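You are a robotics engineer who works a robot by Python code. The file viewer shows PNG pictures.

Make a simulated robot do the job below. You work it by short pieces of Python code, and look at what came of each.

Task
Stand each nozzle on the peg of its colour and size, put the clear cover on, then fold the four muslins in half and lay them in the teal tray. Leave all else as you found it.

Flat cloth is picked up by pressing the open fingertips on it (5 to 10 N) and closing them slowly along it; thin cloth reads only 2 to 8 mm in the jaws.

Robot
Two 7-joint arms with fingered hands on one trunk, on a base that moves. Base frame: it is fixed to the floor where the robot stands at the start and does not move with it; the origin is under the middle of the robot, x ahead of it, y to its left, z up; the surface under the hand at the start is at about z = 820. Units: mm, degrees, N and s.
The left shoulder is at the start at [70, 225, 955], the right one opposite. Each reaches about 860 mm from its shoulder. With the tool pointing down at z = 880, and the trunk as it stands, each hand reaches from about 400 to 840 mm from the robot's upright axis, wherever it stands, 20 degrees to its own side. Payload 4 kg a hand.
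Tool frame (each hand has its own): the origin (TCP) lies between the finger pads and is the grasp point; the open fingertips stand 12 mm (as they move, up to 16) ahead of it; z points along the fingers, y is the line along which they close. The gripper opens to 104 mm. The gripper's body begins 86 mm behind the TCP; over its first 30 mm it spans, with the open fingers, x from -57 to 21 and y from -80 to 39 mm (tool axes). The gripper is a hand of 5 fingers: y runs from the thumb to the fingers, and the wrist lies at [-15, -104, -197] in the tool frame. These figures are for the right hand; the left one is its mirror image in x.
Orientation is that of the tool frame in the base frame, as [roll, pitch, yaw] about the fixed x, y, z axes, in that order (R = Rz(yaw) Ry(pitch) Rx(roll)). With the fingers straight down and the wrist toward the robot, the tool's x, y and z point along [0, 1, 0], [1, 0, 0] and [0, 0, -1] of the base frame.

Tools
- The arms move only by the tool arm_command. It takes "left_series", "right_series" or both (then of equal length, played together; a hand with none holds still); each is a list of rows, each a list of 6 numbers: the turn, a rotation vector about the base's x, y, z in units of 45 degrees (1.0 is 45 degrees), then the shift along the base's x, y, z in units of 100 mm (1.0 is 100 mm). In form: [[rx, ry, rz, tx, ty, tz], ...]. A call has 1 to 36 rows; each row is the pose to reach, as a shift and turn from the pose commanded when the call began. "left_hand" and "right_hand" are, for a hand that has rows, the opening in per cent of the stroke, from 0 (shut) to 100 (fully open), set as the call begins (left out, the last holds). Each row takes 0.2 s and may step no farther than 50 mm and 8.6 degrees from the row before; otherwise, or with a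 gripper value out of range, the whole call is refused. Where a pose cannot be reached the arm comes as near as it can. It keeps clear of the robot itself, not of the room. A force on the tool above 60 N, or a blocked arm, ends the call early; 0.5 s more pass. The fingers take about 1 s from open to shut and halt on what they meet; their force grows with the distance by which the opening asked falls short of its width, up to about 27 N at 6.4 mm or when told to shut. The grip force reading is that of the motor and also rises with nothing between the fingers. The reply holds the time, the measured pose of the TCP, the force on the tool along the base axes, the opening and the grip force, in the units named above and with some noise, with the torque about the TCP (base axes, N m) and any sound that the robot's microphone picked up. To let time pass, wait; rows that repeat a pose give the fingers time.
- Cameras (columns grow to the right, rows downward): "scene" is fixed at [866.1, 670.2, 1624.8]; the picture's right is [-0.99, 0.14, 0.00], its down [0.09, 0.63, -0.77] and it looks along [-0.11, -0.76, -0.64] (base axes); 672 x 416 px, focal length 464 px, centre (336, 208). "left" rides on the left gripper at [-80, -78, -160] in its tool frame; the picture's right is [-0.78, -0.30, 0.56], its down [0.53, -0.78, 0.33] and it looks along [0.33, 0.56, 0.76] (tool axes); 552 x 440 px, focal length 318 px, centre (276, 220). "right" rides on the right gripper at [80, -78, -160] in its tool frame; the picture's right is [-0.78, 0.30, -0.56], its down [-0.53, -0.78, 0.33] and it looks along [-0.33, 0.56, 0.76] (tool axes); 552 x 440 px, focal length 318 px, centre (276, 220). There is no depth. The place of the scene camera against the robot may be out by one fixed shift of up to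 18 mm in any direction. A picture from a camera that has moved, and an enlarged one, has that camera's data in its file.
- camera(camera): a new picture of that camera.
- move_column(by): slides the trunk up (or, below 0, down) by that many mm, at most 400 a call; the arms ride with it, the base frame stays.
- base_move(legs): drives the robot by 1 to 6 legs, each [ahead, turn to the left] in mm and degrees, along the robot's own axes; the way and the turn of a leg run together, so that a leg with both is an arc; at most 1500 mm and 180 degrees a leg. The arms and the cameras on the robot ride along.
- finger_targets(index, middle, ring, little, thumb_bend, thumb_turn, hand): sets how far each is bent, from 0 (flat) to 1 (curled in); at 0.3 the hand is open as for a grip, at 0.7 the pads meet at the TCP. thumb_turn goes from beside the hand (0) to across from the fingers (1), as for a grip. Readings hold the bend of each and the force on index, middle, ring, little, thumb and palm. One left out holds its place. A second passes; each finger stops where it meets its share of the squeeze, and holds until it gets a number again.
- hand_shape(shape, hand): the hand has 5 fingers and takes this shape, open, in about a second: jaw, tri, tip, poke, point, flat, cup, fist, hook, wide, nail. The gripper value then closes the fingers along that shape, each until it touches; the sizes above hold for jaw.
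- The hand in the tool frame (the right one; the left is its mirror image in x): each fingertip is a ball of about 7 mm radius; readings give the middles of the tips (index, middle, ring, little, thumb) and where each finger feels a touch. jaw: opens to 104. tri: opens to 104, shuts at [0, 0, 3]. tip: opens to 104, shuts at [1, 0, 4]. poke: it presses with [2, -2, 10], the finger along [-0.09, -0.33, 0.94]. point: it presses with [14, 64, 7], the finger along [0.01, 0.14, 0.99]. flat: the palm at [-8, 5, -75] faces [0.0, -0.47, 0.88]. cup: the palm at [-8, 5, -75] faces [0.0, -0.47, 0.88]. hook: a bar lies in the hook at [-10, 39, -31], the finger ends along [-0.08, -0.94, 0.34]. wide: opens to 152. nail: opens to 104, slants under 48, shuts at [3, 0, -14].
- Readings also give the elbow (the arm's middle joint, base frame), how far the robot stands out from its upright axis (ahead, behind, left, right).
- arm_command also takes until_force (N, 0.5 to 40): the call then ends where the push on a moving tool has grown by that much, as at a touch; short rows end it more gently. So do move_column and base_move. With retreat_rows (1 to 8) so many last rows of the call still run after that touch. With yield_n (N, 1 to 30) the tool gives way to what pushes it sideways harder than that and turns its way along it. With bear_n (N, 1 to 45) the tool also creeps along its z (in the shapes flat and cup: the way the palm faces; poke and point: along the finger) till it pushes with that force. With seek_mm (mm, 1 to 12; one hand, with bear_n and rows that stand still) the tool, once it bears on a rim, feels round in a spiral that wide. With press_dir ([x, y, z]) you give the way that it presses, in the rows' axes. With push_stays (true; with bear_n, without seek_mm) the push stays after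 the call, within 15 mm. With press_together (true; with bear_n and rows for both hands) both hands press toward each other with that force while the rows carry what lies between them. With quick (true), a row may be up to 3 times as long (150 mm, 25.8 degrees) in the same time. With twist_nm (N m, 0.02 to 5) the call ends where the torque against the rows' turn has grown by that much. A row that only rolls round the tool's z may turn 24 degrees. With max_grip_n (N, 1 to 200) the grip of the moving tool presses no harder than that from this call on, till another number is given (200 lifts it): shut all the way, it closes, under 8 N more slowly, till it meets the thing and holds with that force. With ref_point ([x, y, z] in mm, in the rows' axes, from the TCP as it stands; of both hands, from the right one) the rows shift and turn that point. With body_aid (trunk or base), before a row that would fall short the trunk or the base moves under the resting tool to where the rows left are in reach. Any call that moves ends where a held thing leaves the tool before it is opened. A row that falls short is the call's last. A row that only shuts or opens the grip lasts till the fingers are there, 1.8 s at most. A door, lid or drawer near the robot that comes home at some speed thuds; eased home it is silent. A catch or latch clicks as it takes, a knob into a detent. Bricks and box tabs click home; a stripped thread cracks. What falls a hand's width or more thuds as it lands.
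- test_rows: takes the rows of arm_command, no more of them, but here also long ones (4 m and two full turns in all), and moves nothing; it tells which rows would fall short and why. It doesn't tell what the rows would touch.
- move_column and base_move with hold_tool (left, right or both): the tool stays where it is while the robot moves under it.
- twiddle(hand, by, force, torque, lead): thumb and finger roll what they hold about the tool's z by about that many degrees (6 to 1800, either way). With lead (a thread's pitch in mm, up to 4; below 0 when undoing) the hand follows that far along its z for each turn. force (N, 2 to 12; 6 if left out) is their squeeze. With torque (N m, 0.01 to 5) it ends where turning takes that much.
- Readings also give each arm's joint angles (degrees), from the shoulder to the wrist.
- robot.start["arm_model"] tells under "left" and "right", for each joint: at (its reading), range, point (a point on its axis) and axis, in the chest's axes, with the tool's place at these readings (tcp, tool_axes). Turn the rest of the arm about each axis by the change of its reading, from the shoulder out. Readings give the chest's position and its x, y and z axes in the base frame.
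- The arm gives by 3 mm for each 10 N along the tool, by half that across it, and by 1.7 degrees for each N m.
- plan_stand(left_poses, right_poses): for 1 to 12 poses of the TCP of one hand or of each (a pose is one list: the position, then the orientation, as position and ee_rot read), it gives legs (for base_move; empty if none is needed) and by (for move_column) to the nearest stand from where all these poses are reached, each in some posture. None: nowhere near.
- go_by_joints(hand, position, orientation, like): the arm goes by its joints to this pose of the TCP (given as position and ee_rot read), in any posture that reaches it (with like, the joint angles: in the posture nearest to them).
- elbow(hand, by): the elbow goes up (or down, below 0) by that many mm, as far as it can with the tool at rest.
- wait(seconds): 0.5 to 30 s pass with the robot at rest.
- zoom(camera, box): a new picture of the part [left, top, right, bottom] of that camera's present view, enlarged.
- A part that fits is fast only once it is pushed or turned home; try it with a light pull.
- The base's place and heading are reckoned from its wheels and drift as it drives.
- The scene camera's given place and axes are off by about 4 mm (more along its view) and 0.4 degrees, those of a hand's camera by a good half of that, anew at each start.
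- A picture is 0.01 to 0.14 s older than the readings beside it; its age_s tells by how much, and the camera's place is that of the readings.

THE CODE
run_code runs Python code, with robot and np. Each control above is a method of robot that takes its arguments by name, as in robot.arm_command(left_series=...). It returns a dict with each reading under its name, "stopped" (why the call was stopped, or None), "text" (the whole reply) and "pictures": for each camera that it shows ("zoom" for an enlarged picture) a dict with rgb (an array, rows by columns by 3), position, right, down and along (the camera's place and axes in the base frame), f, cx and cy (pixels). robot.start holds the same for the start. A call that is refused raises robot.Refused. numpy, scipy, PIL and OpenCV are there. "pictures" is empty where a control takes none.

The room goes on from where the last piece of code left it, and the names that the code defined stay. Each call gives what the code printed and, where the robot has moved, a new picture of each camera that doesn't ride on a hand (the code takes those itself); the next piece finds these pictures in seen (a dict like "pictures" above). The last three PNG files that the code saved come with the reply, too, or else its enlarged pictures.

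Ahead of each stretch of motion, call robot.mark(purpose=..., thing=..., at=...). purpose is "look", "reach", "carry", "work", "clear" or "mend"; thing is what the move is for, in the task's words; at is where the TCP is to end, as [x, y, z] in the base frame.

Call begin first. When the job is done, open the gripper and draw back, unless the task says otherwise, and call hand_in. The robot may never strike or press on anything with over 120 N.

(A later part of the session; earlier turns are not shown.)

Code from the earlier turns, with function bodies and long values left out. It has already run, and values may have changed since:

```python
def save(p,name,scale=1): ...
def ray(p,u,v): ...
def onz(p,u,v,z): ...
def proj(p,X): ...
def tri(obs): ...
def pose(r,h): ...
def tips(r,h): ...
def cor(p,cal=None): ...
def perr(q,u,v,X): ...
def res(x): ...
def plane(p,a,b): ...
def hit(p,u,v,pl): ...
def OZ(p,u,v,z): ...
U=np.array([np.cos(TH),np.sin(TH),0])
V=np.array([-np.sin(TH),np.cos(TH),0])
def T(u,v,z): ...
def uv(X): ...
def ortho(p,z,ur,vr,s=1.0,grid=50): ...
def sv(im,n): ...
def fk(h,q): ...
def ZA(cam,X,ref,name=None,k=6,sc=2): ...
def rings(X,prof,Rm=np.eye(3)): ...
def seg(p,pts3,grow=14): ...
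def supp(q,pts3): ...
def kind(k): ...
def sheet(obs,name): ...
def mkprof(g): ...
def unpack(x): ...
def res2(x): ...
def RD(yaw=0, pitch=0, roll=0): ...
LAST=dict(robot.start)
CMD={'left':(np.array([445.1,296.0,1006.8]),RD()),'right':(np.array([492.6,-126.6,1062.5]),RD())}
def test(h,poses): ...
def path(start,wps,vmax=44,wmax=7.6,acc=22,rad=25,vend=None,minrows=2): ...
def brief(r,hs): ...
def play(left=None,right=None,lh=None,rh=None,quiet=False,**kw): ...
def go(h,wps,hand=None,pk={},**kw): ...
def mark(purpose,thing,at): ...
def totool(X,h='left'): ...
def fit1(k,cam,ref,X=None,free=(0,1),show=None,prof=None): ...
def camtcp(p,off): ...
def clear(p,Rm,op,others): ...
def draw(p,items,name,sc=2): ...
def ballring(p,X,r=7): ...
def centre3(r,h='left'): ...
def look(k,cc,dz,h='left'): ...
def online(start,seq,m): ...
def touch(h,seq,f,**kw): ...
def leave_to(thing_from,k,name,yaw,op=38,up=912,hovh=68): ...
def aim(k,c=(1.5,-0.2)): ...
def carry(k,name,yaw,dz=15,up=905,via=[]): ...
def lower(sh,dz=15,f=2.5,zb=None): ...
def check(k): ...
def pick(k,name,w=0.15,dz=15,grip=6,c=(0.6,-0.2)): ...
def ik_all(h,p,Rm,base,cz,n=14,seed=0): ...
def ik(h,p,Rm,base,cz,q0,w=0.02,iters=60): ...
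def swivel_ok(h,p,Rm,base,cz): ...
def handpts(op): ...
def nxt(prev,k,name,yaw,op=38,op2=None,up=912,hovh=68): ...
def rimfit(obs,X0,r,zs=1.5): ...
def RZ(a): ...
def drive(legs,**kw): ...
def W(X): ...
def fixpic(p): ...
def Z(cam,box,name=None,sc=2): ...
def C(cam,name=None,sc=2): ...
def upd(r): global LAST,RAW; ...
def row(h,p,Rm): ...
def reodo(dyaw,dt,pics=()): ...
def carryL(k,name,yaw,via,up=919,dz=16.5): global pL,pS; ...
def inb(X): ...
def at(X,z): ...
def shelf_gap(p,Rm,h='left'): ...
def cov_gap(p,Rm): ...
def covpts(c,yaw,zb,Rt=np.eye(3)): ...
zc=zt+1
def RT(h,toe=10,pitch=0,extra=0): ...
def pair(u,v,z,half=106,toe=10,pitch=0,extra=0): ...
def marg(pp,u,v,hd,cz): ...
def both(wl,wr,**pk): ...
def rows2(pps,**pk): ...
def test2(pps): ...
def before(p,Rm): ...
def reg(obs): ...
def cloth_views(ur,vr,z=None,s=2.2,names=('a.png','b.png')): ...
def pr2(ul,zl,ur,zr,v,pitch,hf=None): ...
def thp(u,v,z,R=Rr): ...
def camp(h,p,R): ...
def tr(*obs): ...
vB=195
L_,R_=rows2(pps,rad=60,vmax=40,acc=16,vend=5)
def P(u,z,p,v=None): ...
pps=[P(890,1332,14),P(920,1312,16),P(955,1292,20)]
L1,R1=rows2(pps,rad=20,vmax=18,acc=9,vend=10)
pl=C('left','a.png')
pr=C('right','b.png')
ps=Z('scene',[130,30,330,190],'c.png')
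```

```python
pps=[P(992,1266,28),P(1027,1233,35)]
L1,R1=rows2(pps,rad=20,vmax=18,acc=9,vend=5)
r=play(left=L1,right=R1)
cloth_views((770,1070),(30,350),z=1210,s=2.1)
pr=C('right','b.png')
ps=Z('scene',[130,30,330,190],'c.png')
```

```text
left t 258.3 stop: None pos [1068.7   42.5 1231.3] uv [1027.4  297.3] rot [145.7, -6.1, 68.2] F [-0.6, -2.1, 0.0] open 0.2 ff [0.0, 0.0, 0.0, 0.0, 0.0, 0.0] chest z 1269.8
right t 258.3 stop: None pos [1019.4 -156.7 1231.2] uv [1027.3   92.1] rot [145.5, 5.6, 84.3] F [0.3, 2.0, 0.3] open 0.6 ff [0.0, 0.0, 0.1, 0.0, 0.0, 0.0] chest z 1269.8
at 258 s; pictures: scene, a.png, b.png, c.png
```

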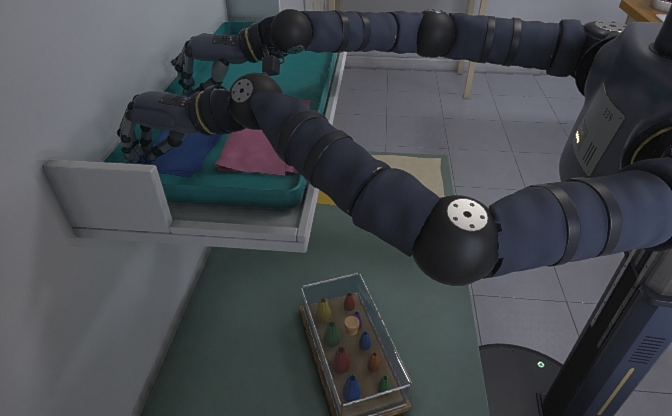

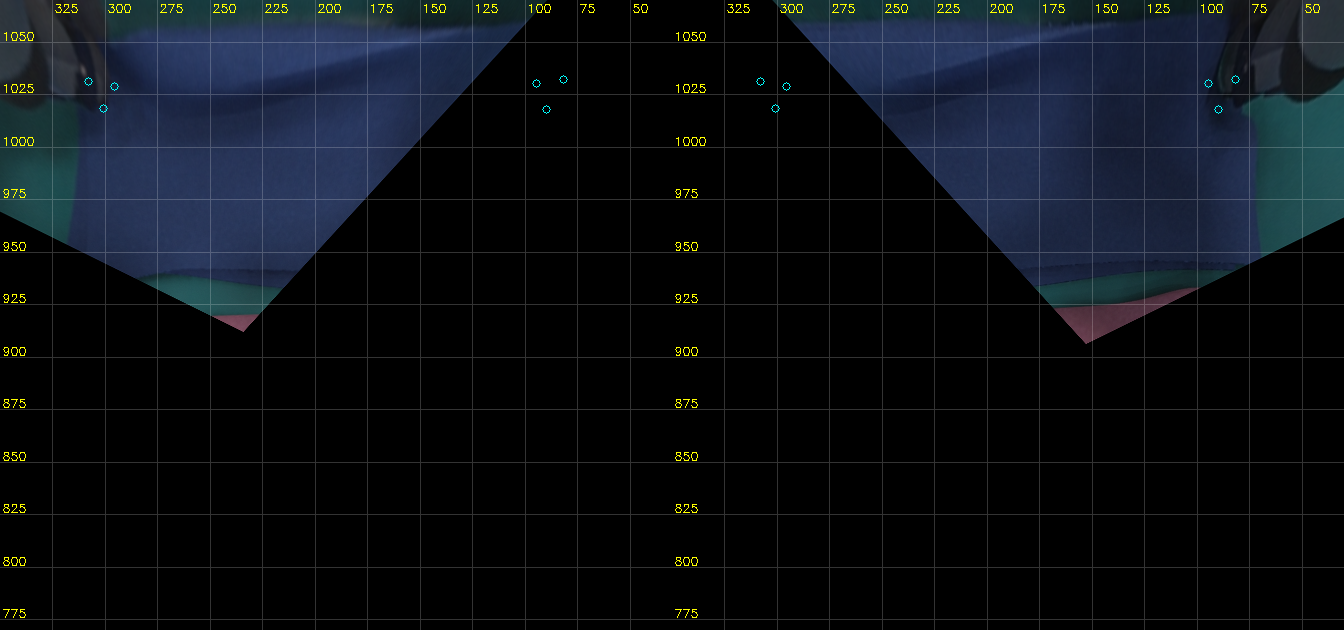

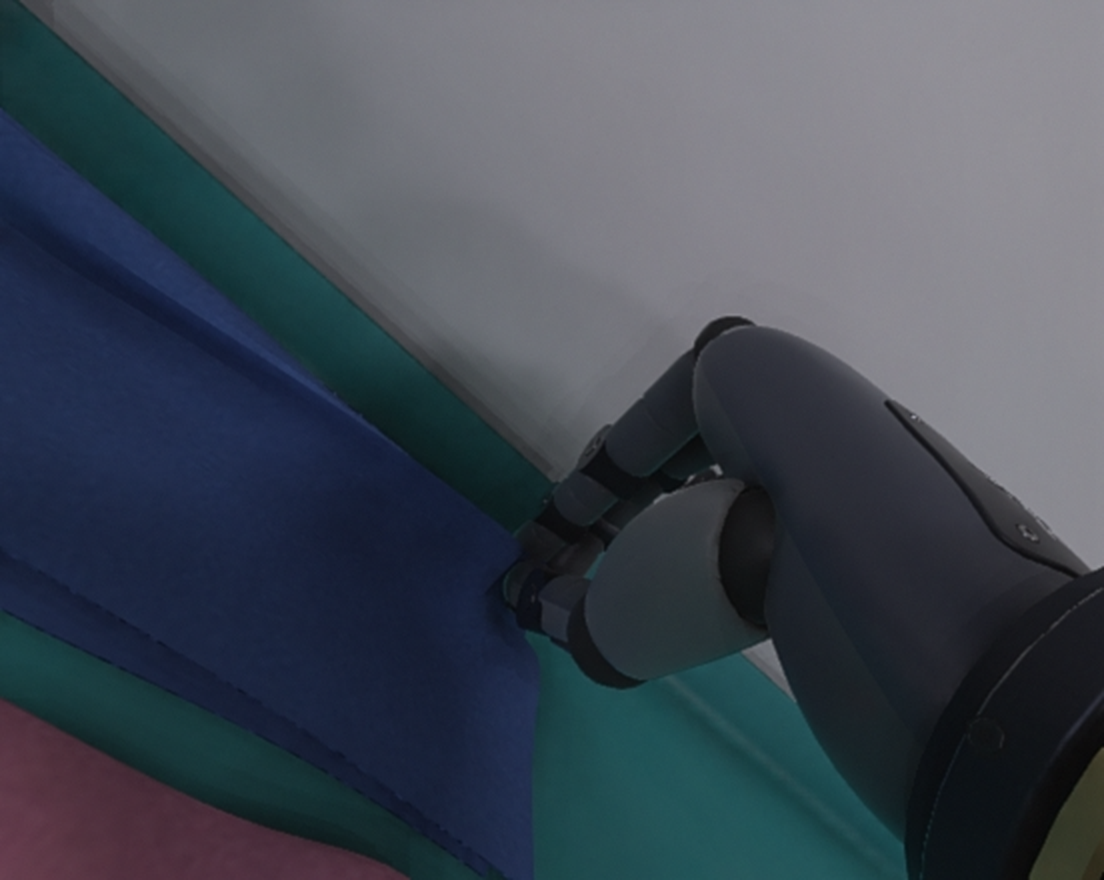

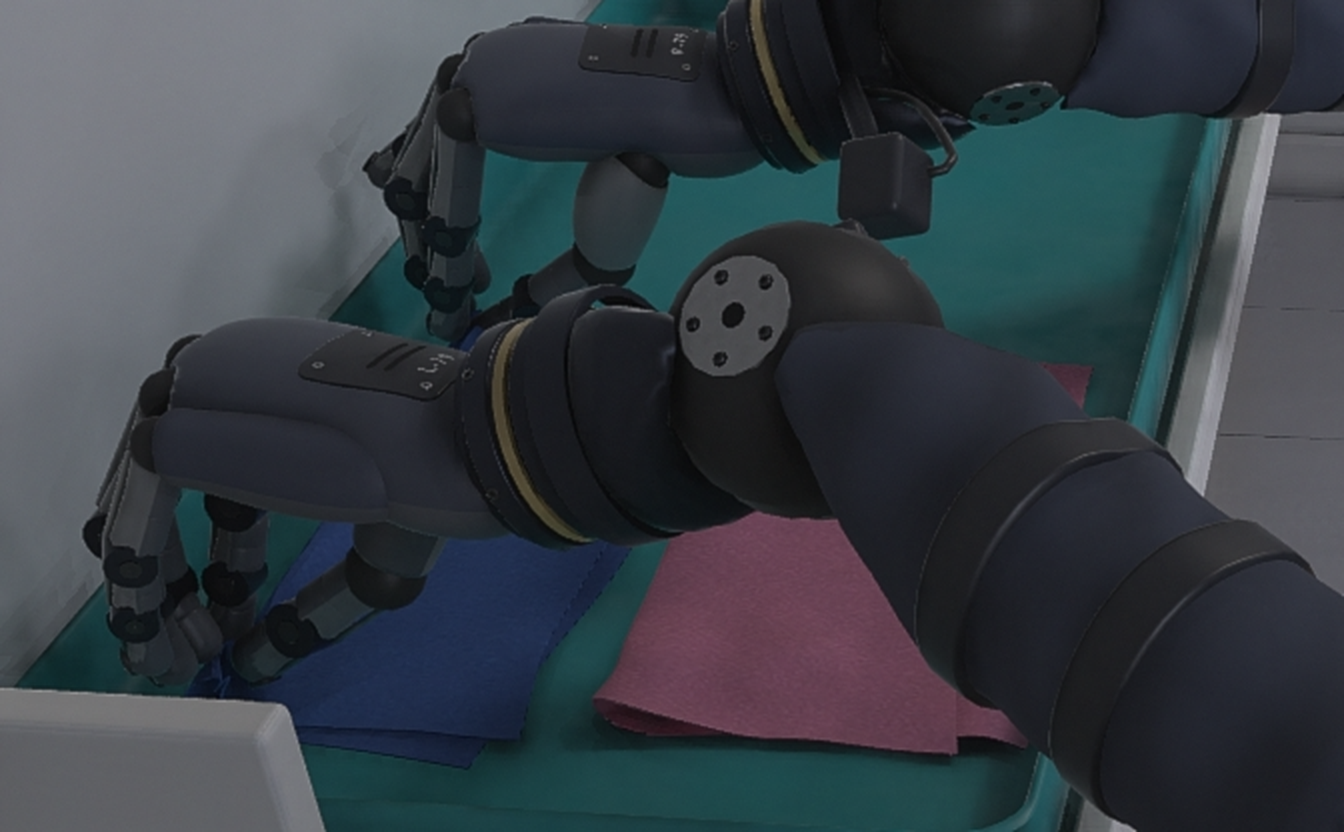

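```python
mark('clear','blue muslin',T(960,vB+101,1300))
r=play(left=[P(1024,1233,35)['left'],P(1021,1234,34)['left'],P(1019,1236,33)['left']],right=[P(1024,1233,35)['right'],P(1021,1234,34)['right'],P(1019,1236,33)['right']],lh=30,rh=30,max_grip_n=200)
L1,R1=rows2([P(1012,1268,28),P(960,1305,14)],rad=20,vmax=26,acc=10)
r=play(left=L1,right=R1)
cloth_views((770,1070),(30,350),z=1208,s=2.1)
pr=C('right','b.png')
ps=Z('scene',[130,30,330,190],'c.png')
```

```text
left t 259.8 stop: None pos [1059.4   45.2 1234.2] uv [1017.7  297.7] rot [147.2, -5.7, 68.1] F [-0.4, -0.8, 1.1] open 30.1 ff [0.1, 0.0, 0.0, 0.0, 0.0, 0.0] chest z 1269.8
right t 259.8 stop: None pos [1012.1 -153.6 1235.3] uv [1019.4   93.3] rot [147.3, 5.7, 84.3] F [-0.6, -0.3, 0.2] open 32.8 ff [0.0, 0.1, 0.1, 0.0, 0.0, 0.0] chest z 1269.8
left t 261.7 stop: None pos [1001.2   57.1 1303.3] uv [958.4 295.3] rot [166.1, -2.5, 66.5] F [-0.2, 0.5, -0.2] open 30.1 ff [0.0, 0.0, 0.0, 0.0, 0.1, 0.0] chest z 1269.2
right t 261.7 stop: None pos [ 955.4 -139.3 1302.4] uv [961.   93.6] rot [166.1, 2.4, 85.7] F [0.3, 0.6, 0.2] open 32.8 ff [0.0, 0.1, 0.0, 0.0, 0.0, 0.0] chest z 1269.2
at 262 s; pictures: scene, a.png, b.png, c.png
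```

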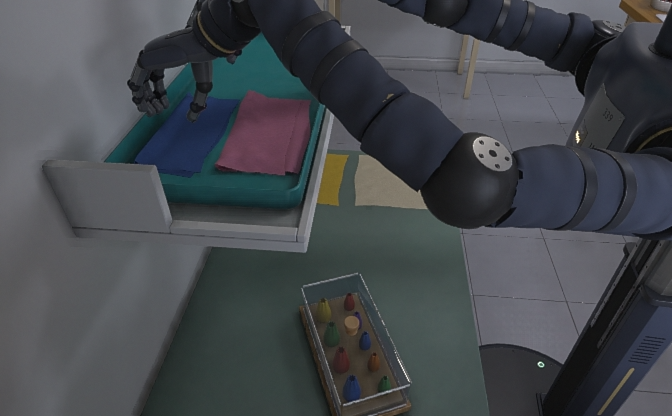

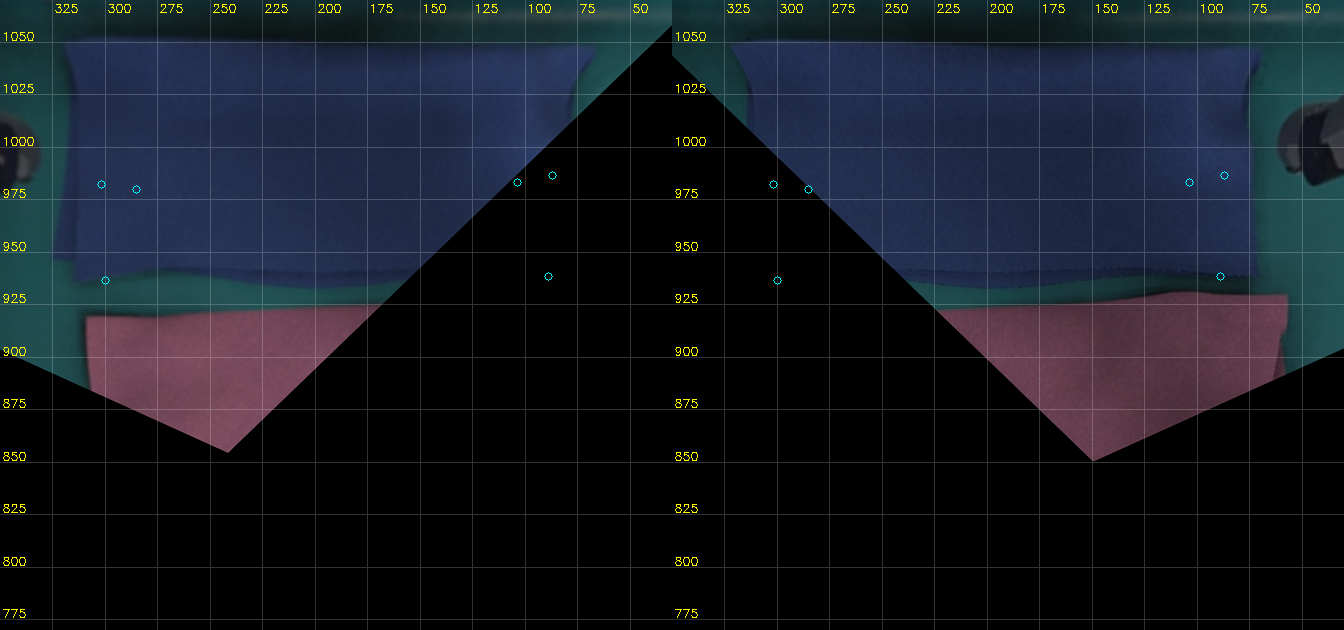

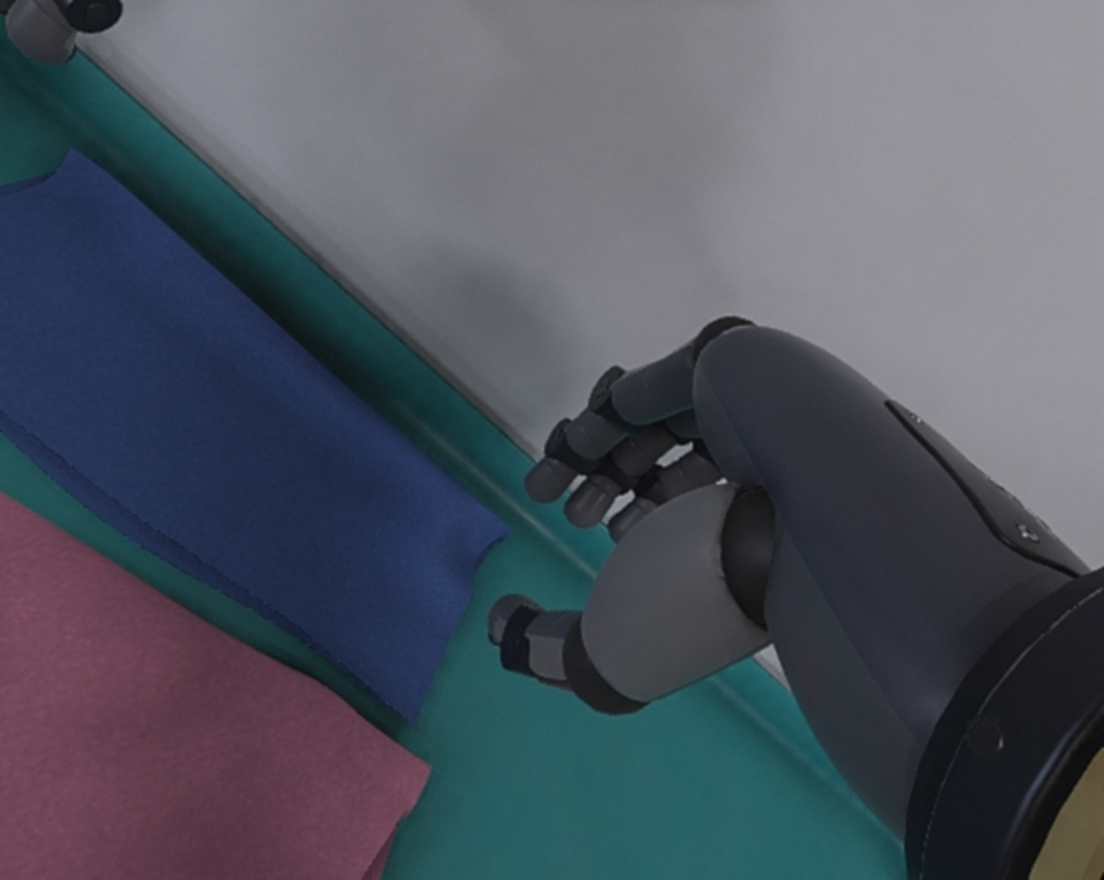

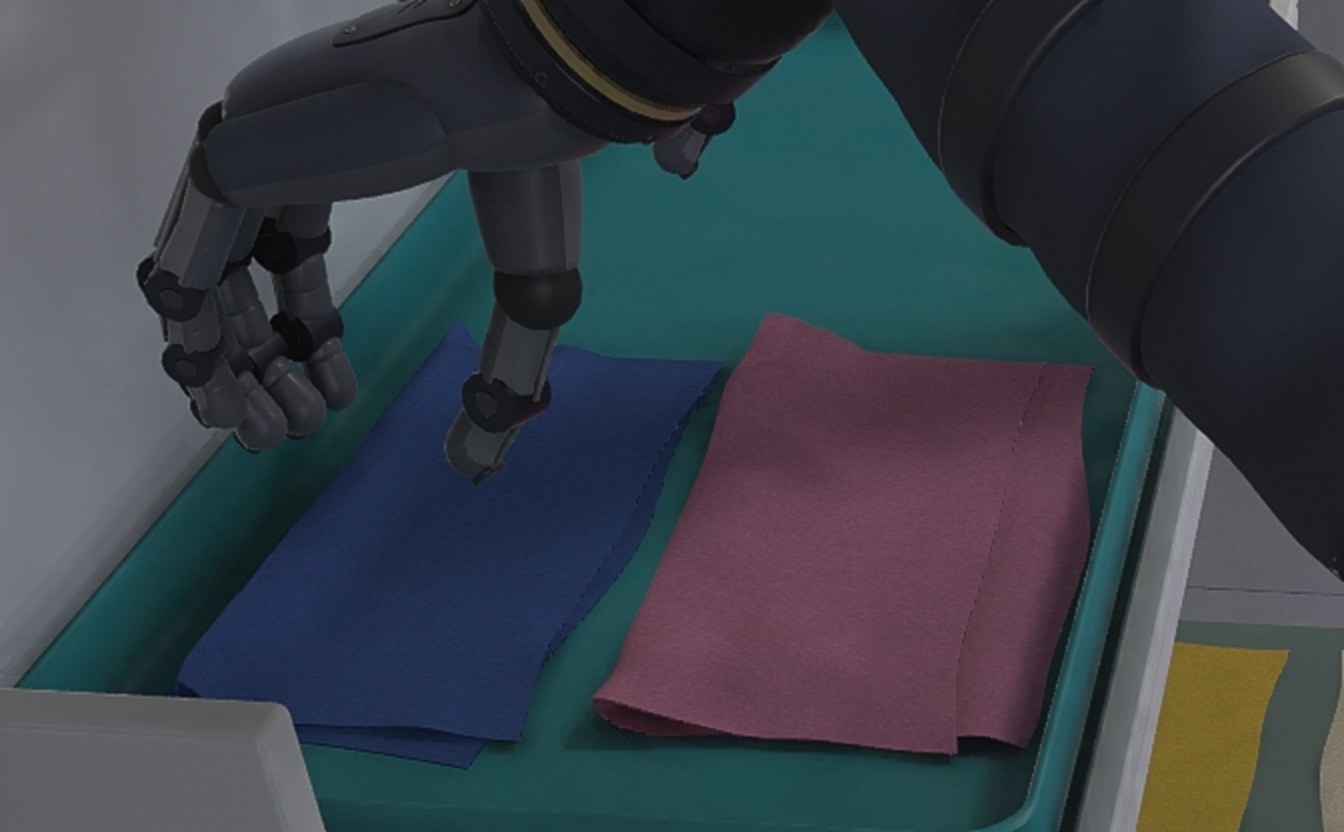

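```python
ps=Z('scene',[205,80,325,185],'c.png')
sv(ortho(ps,1205,(770,960),(30,330),3.0,25),'a.png')
```

```text
at 262 s; pictures: c.png, a.png
```

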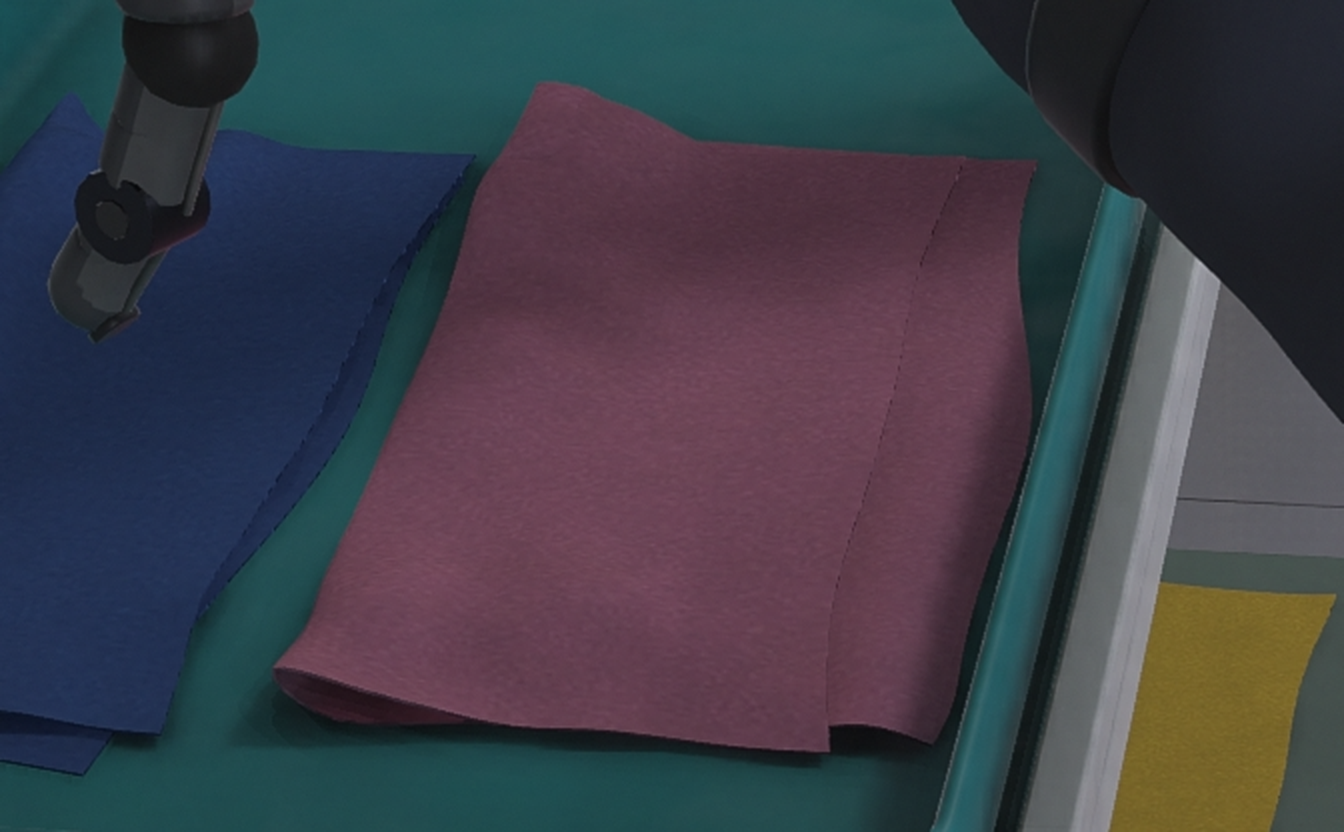

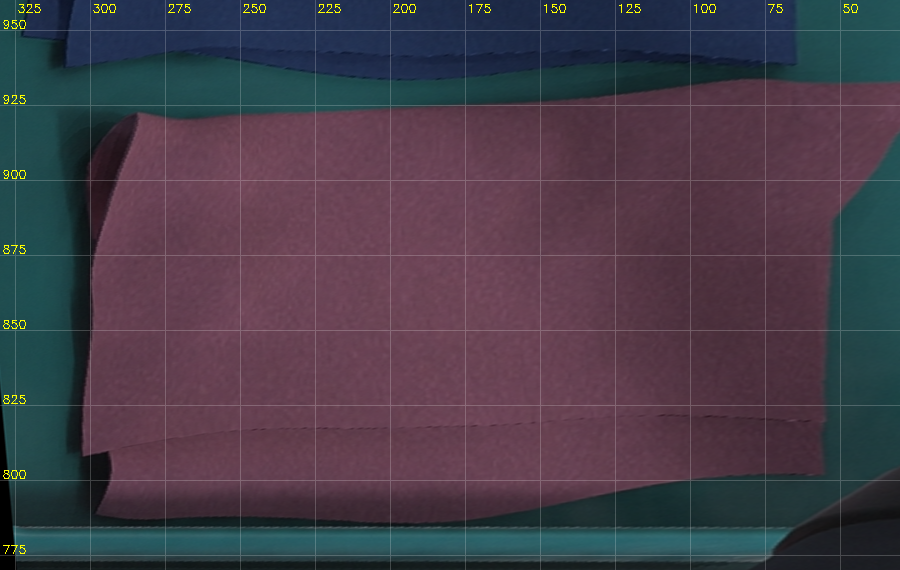

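```python
vC=-95
need={'cream':pr2(600,831,600,831,-228,0),'cream up':pr2(600,950,600,950,-228,4),'yel':pr2(892,831,892,831,-227,0),'yel up':pr2(884,945,884,945,-227,18),'front':pr2(672,1100,672,1100,-200,14),'top':pr2(680,1378,680,1378,vC,8),'near':pr2(885,1235,885,1235,vC,-8),'far':pr2(1027,1233,1027,1233,vC,35)}
print(list(need))
for (ub,vb,hd) in [(185,-155,0),(170,-155,0),(185,-110,-6),(185,-60,-12),(175,-110,-6)]:
    print((ub,vb,hd),[marg(p,ub,vb,hd,1270) for p in need.values()])
print(uv(LAST['chest position']),LAST['robot x, y, heading'])
```

```text
['cream', 'cream up', 'yel', 'yel up', 'front', 'top', 'near', 'far']
(185, -155, 0) ['30(j4)/22(j4)', '15(j4)/6(j4)', '28(j2)/47(j2)', '41(j2)/60(j4)', '13(j4)/8(j4)', '23(j6)/24(j6)', '32(j6)/30(j2)', '46(j2)/31(j2)']
(170, -155, 0) ['32(j4)/24(j4)', '17(j4)/8(j4)', '24(j2)/43(j2)', '40(j2)/59(j2)', '16(j4)/11(j4)', '24(j6)/25(j6)', '32(j6)/27(j2)', '43(j2)/28(j2)']
(185, -110, -6) ['30(j4)/26(j4)', '16(j4)/10(j4)', '32(j2)/39(j2)', '44(j2)/56(j2)', '13(j4)/12(j4)', '21(j6)/27(j6)', '30(j6)/25(j2)', '52(j2)/25(j2)']
(185, -60, -12) ['27(j6)/31(j4)', '16(j6)/16(j4)', '34(j2)/19(j4)', '45(j2)/51(j2)', '15(j4)/17(j4)', '18(j6)/29(j6)', '29(j6)/16(j2)', '56(j2)/17(j2)']
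(175, -110, -6) ['32(j4)/27(j4)', '17(j4)/12(j4)', '30(j2)/35(j4)', '43(j2)/55(j2)', '15(j4)/14(j4)', '21(j6)/27(j6)', '31(j6)/21(j2)', '50(j2)/22(j2)']
[ 190.7  162.9 1269.2] [222.4, 112.7, -17.8]
at 262 s; pictures: none, as the robot has not moved
```

```python
s=C('scene','a.png')
for px in [(466,98),(400,70),(560,72),(345,68)]: print(px,uv(OZ(s,px[0],px[1],0)).round())
for px in [(620,5),(645,22),(672,25)]: print(px,uv(OZ(s,px[0],px[1],750)).round())
```

```text
(466, 98) [    6. -2459.     0.]
(400, 70) [  500. -2935.     0.]
(560, 72) [ -832. -3011.     0.]
(345, 68) [  967. -2936.    -0.]
(620, 5) [ -766. -2260.   750.]
(645, 22) [ -789. -1947.   750.]
(672, 25) [ -915. -1908.   750.]
at 262 s; pictures: a.png
```

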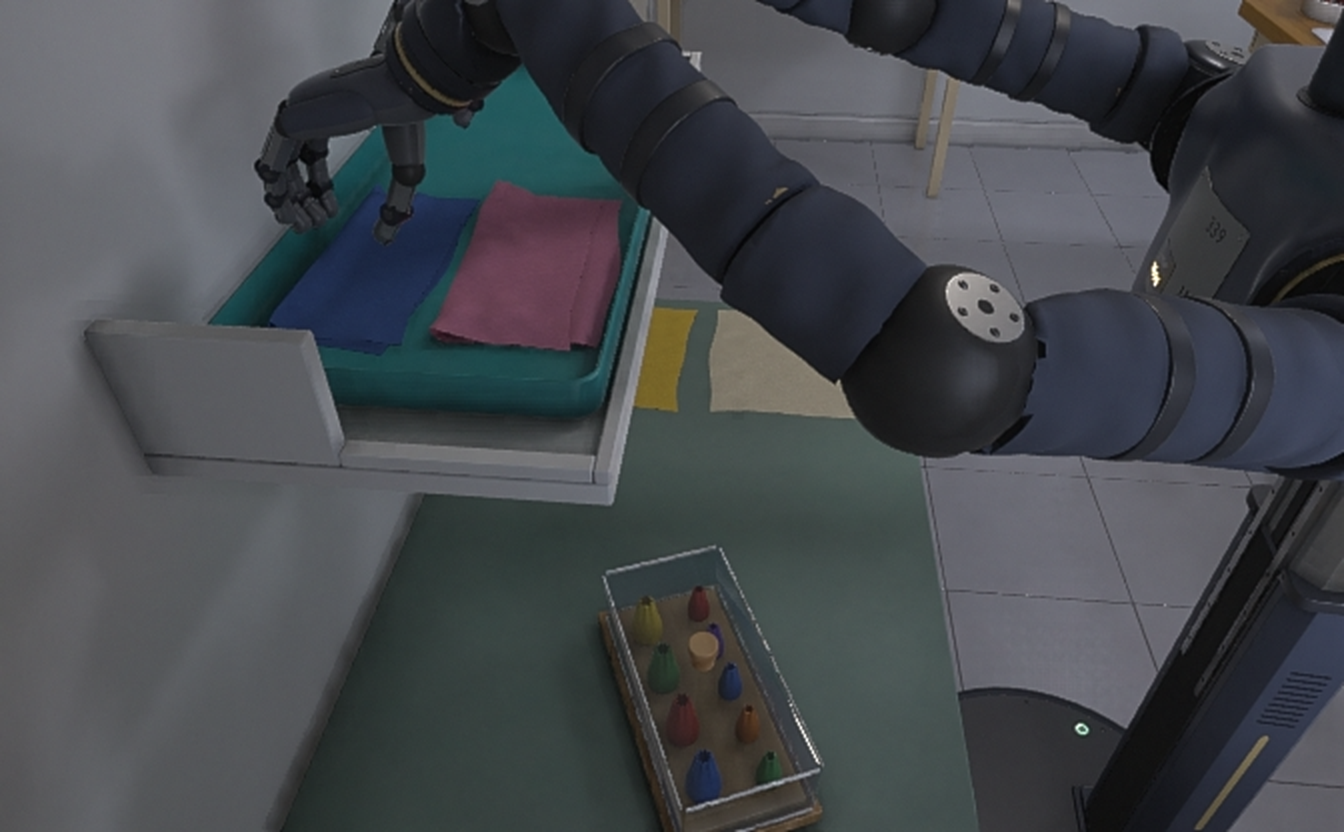

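```python
mark('reach','cream muslin',T(600,-127,835))
L1,R1=rows2([P(645,1300,8,90)],vmax=44,acc=20)
r=play(left=L1,right=R1,lh=100,rh=100)
c=np.array(LAST['chest position'])
for h in ('left','right'):
    e=np.array(LAST[h+'_elbow']);print(h,uv(e),np.linalg.norm((e-c)[:2]),np.linalg.norm((tips(LAST,h)-c)[:,:2],axis=1).max(),tips(LAST,h)[:,2].min())
print(LAST['stands out'])
```

```text
!! off by left [-2.2  2.  -1.7]
!! off by right [-1.7  0.3 -4.6]
left t 264.2 stop: None pos [ 669.8   32.9 1298.3] uv [642.4 192.4] rot [171.8, -1.9, 66.5] F [0.5, 0.1, 0.1] open 94.7 ff [0.0, 0.0, 0.0, 0.1, 0.0, 0.0] chest z 1267.5
right t 264.2 stop: None pos [ 621.9 -164.9 1295.4] uv [643.3 -11.1] rot [172.0, 1.6, 85.6] F [-0.4, -0.6, -0.6] open 96.3 ff [0.0, 0.1, 0.1, 0.0, 0.0, 0.0] chest z 1267.5
left [ 544.   521.4 1397.9] 503.47480572517236 516.1940092312427 1288.8111798578695
right [ 454.6 -311.3 1334.8] 542.9427686229923 552.7639032790795 1285.9428492991049
[540.0, 270.0, 453.0, 530.0]
at 264 s; pictures: scene
```

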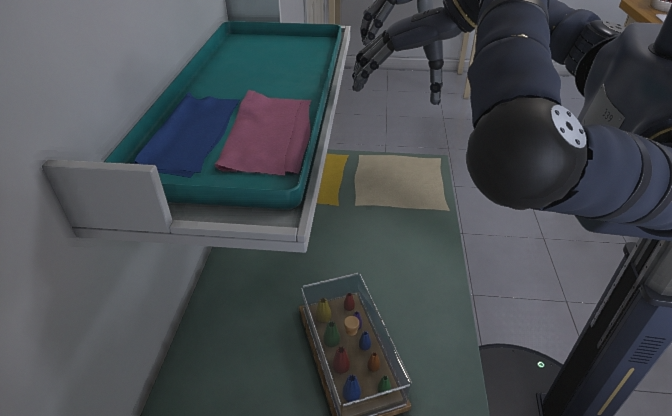

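```python
r=drive([[0,-88.2],[283,0],[0,87.2]])
print(r['text'][:300])
for h in CMD: print(uv(CMD[h][0]))
pl=C('left','a.png');pr=C('right','b.png')
```

```text
left cmd [ 576.2 -249.3 1300. ] read [ 574.6 -248.2 1298. ] [172.3, -1.7, 65.2]
right cmd [ 523.3 -444.3 1300. ] read [ 523.1 -444.  1294.8] [172.1, 1.6, 84.4]
stop None [131.6, -155.2, -19.1] chest [ 130.1 -157.3 1267.4] [ 164.  -121.6 1267.4] -19.17 t 275.5
clock: 275.5
left_position: [575.6, -246.2, 1298.0]
left_ee_rot: [172.3, -1.7, 65.2]
left_ft_force: [0.5, 0.3, -0.3]
left_ft_torque: [0.0, 0.02, 0.02]
left_opening: 94.7
left_grip_force: 0.1
left_shape: jaw
left_bend: [0.32, 0.3, 0.3, 0.3, 0.35, 0.97]
left_finger forces: [0.1, 0.1, 0.1, 0.1, 0.0, 0.
[ 619.1 -104.  1300. ]
[ 614.5 -306.  1300. ]
at 276 s; pictures: scene, a.png, b.png
```

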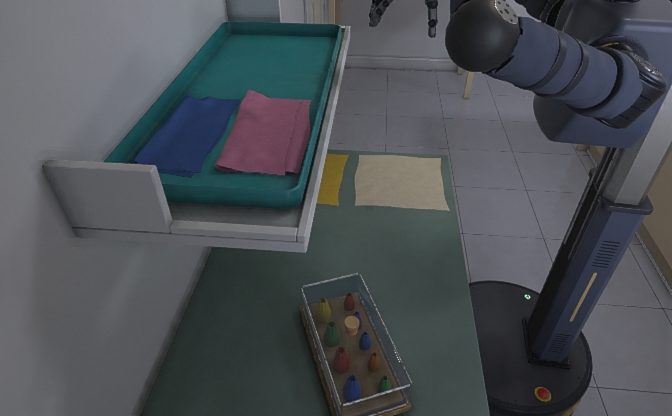

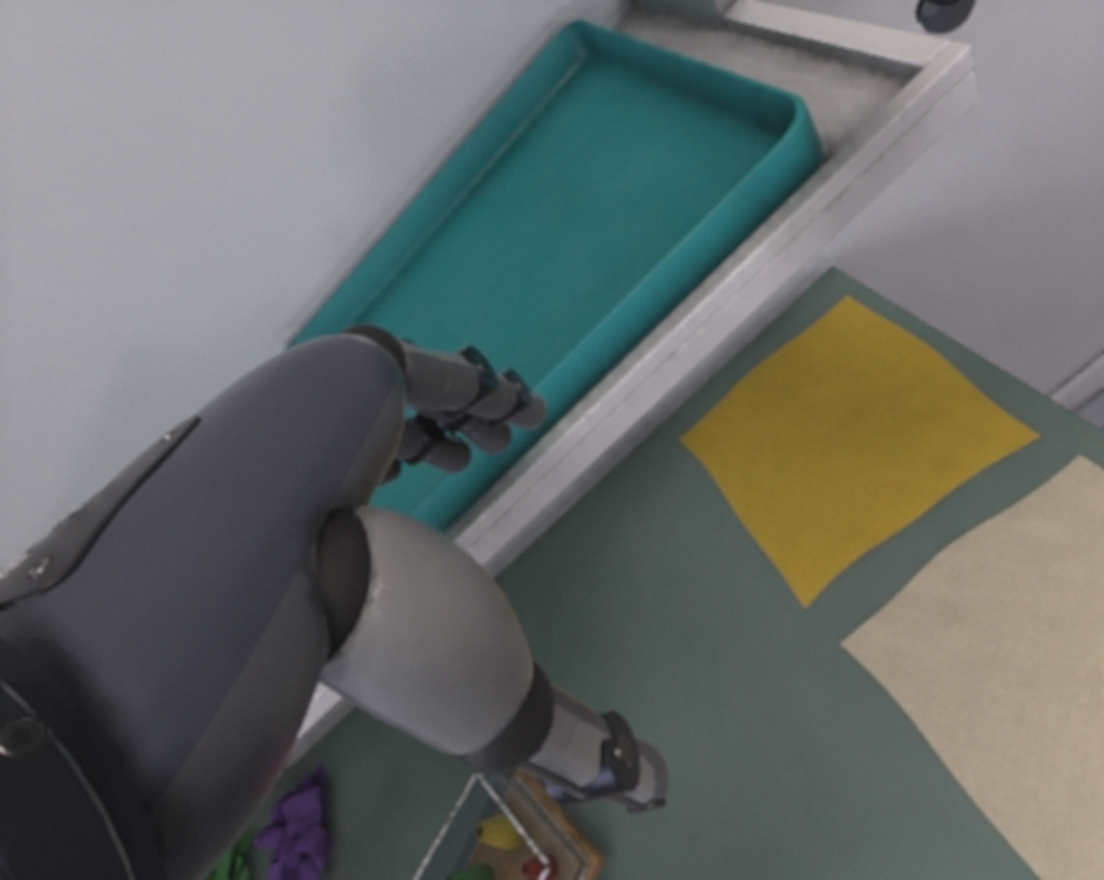

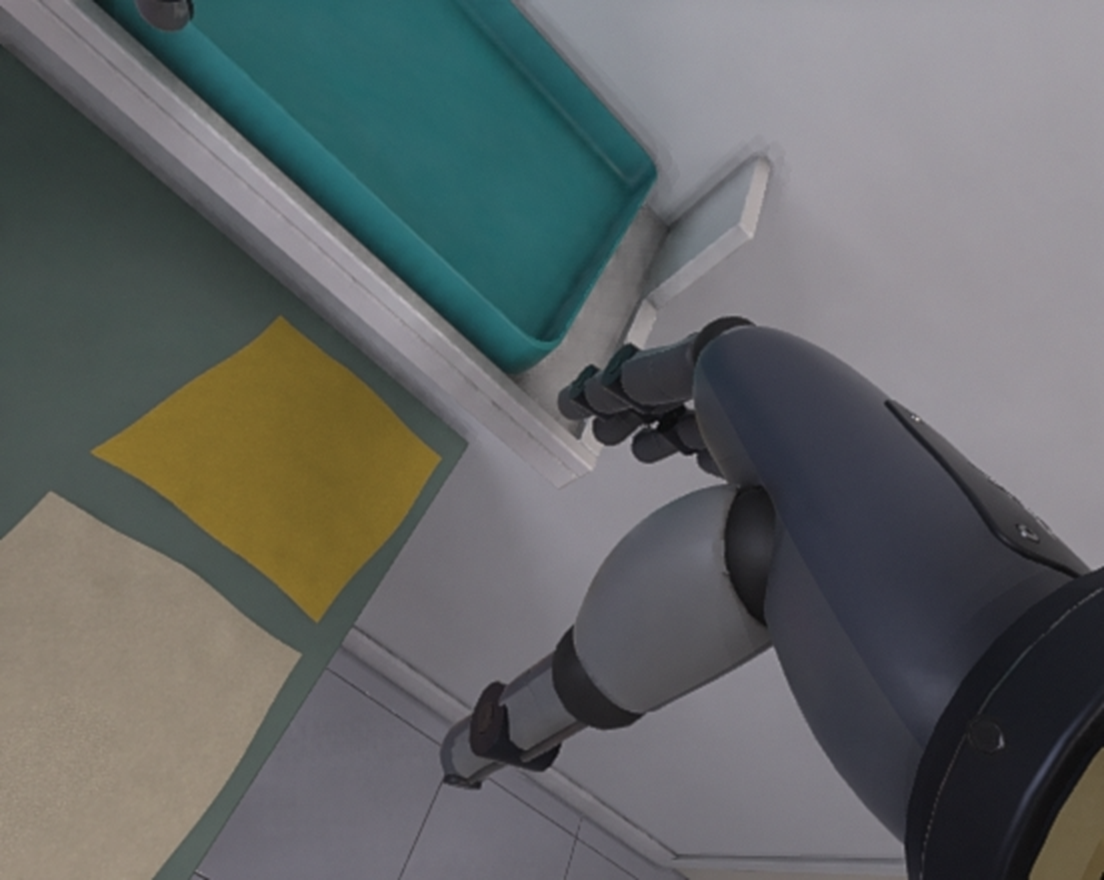

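```python
obs=[(pl,805,608,T(762,-95,zc)),(pl,1040,436,T(753,-343,zc)),(pl,850,296,T(1008,-340,zc)),(pl,680,440,T(1012,-105,zc)),(pl,840,643,T(718,-99,zc)),(pl,1081,455,T(722,-346,zc)),
(pr,91,453,T(762,-95,zc)),(pr,318,623,T(753,-343,zc)),(pr,442,458,T(1008,-340,zc)),(pr,281,316,T(1012,-105,zc)),(pr,51,491,T(718,-99,zc)),(pr,301,655,T(722,-346,zc))]
print(reg(obs))
z=Z('left',[90,360,190,440],'a.png')
print(uv(OZ(pl,150,415,835)),uv(OZ(pl,118,430,835)))
def trq(*obs):
    X,res=tri([(cor(p),u/2,v/2) for p,u,v in obs]);return uv(X).round(1),res
print('shelf corner',trq((pl,968,46),(pr,592,468)),'table corner',trq((pl,832,267),(pr,468,443)))
```

```text
left [762. -95.] [11.9 -0.5]
left [ 753. -343.] [10.6 -0.9]
left [1008. -340.] [17.4 14.1]
left [1012. -105.] [10.8 -0.1]
left [718. -99.] [11.1  0.1]
left [ 722. -346.] [11.4  1.5]
right [762. -95.] [12.9  0.5]
right [ 753. -343.] [10.9 -0.2]
right [1008. -340.] [15.9 12.2]
right [1012. -105.] [11.7  0.4]
right [718. -99.] [12.8  0.6]
right [ 722. -346.] [12.4  0.8]
[12.5  2.4]
[931.  644.2 835. ] [966.2 794.5 835. ]
shelf corner (array([ 744.5, -351.8, 1212.8]), [0.3, 0.3]) table corner (array([1031.8, -367.5,  831. ]), [0.8, 0.8])
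at 278 s; pictures: a.png
```

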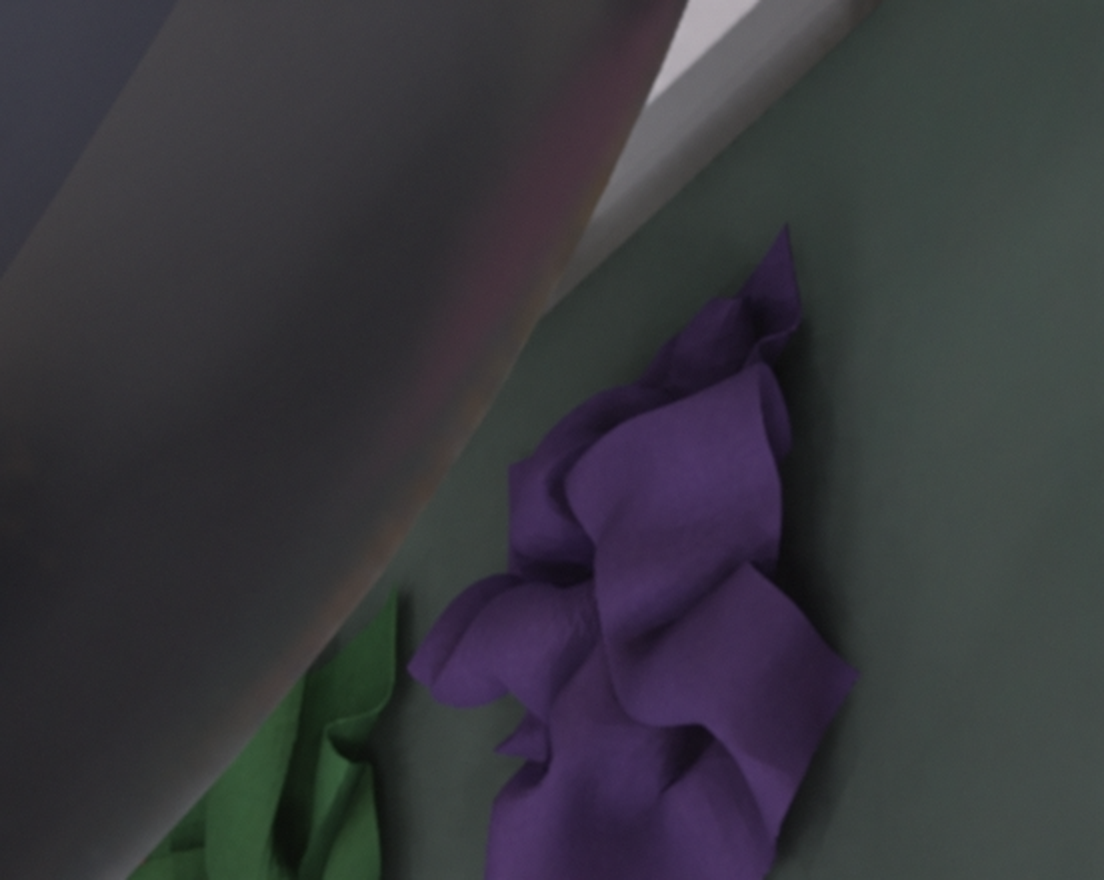

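```python
reodo(0,11.7*U+0.3*V)
print(uv(LAST['chest position']))
mark('reach','cream muslin',T(600,-126,835))
L1,R1=rows2([pr2(600,905,603,905,-228,0,102)],vmax=46,acc=22,vend=10)
r=play(left=L1,right=R1)
cloth_views((440,750),(-390,-70),s=2.05)
s=Z('scene',[345,140,465,220],'c.png')
sv(ortho(s,zc,(440,750),(-390,-70),2.05,25),'b.png')
```

```text
[ 175.7 -121.3 1267.4]
!! off by left [-2.   0.9 -3.1]
!! off by right [-0.8 -2.4 -3.1]
left t 280.7 stop: None pos [ 550.3 -265.2  901.9] uv [ 597.8 -125.7] rot [-179.9, -0.3, 66.5] F [-0.1, 0.0, 0.5] open 94.7 ff [0.0, 0.0, 0.1, 0.1, 0.0, 0.1] chest z 1269.2
right t 280.7 stop: None pos [ 505.6 -467.2  901.9] uv [ 602.8 -332.5] rot [179.7, 0.5, 85.7] F [0.2, 1.0, 0.1] open 96.3 ff [0.1, 0.0, 0.0, 0.0, 0.1, 0.1] chest z 1269.2
at 281 s; pictures: scene, a.png, c.png, b.png
```

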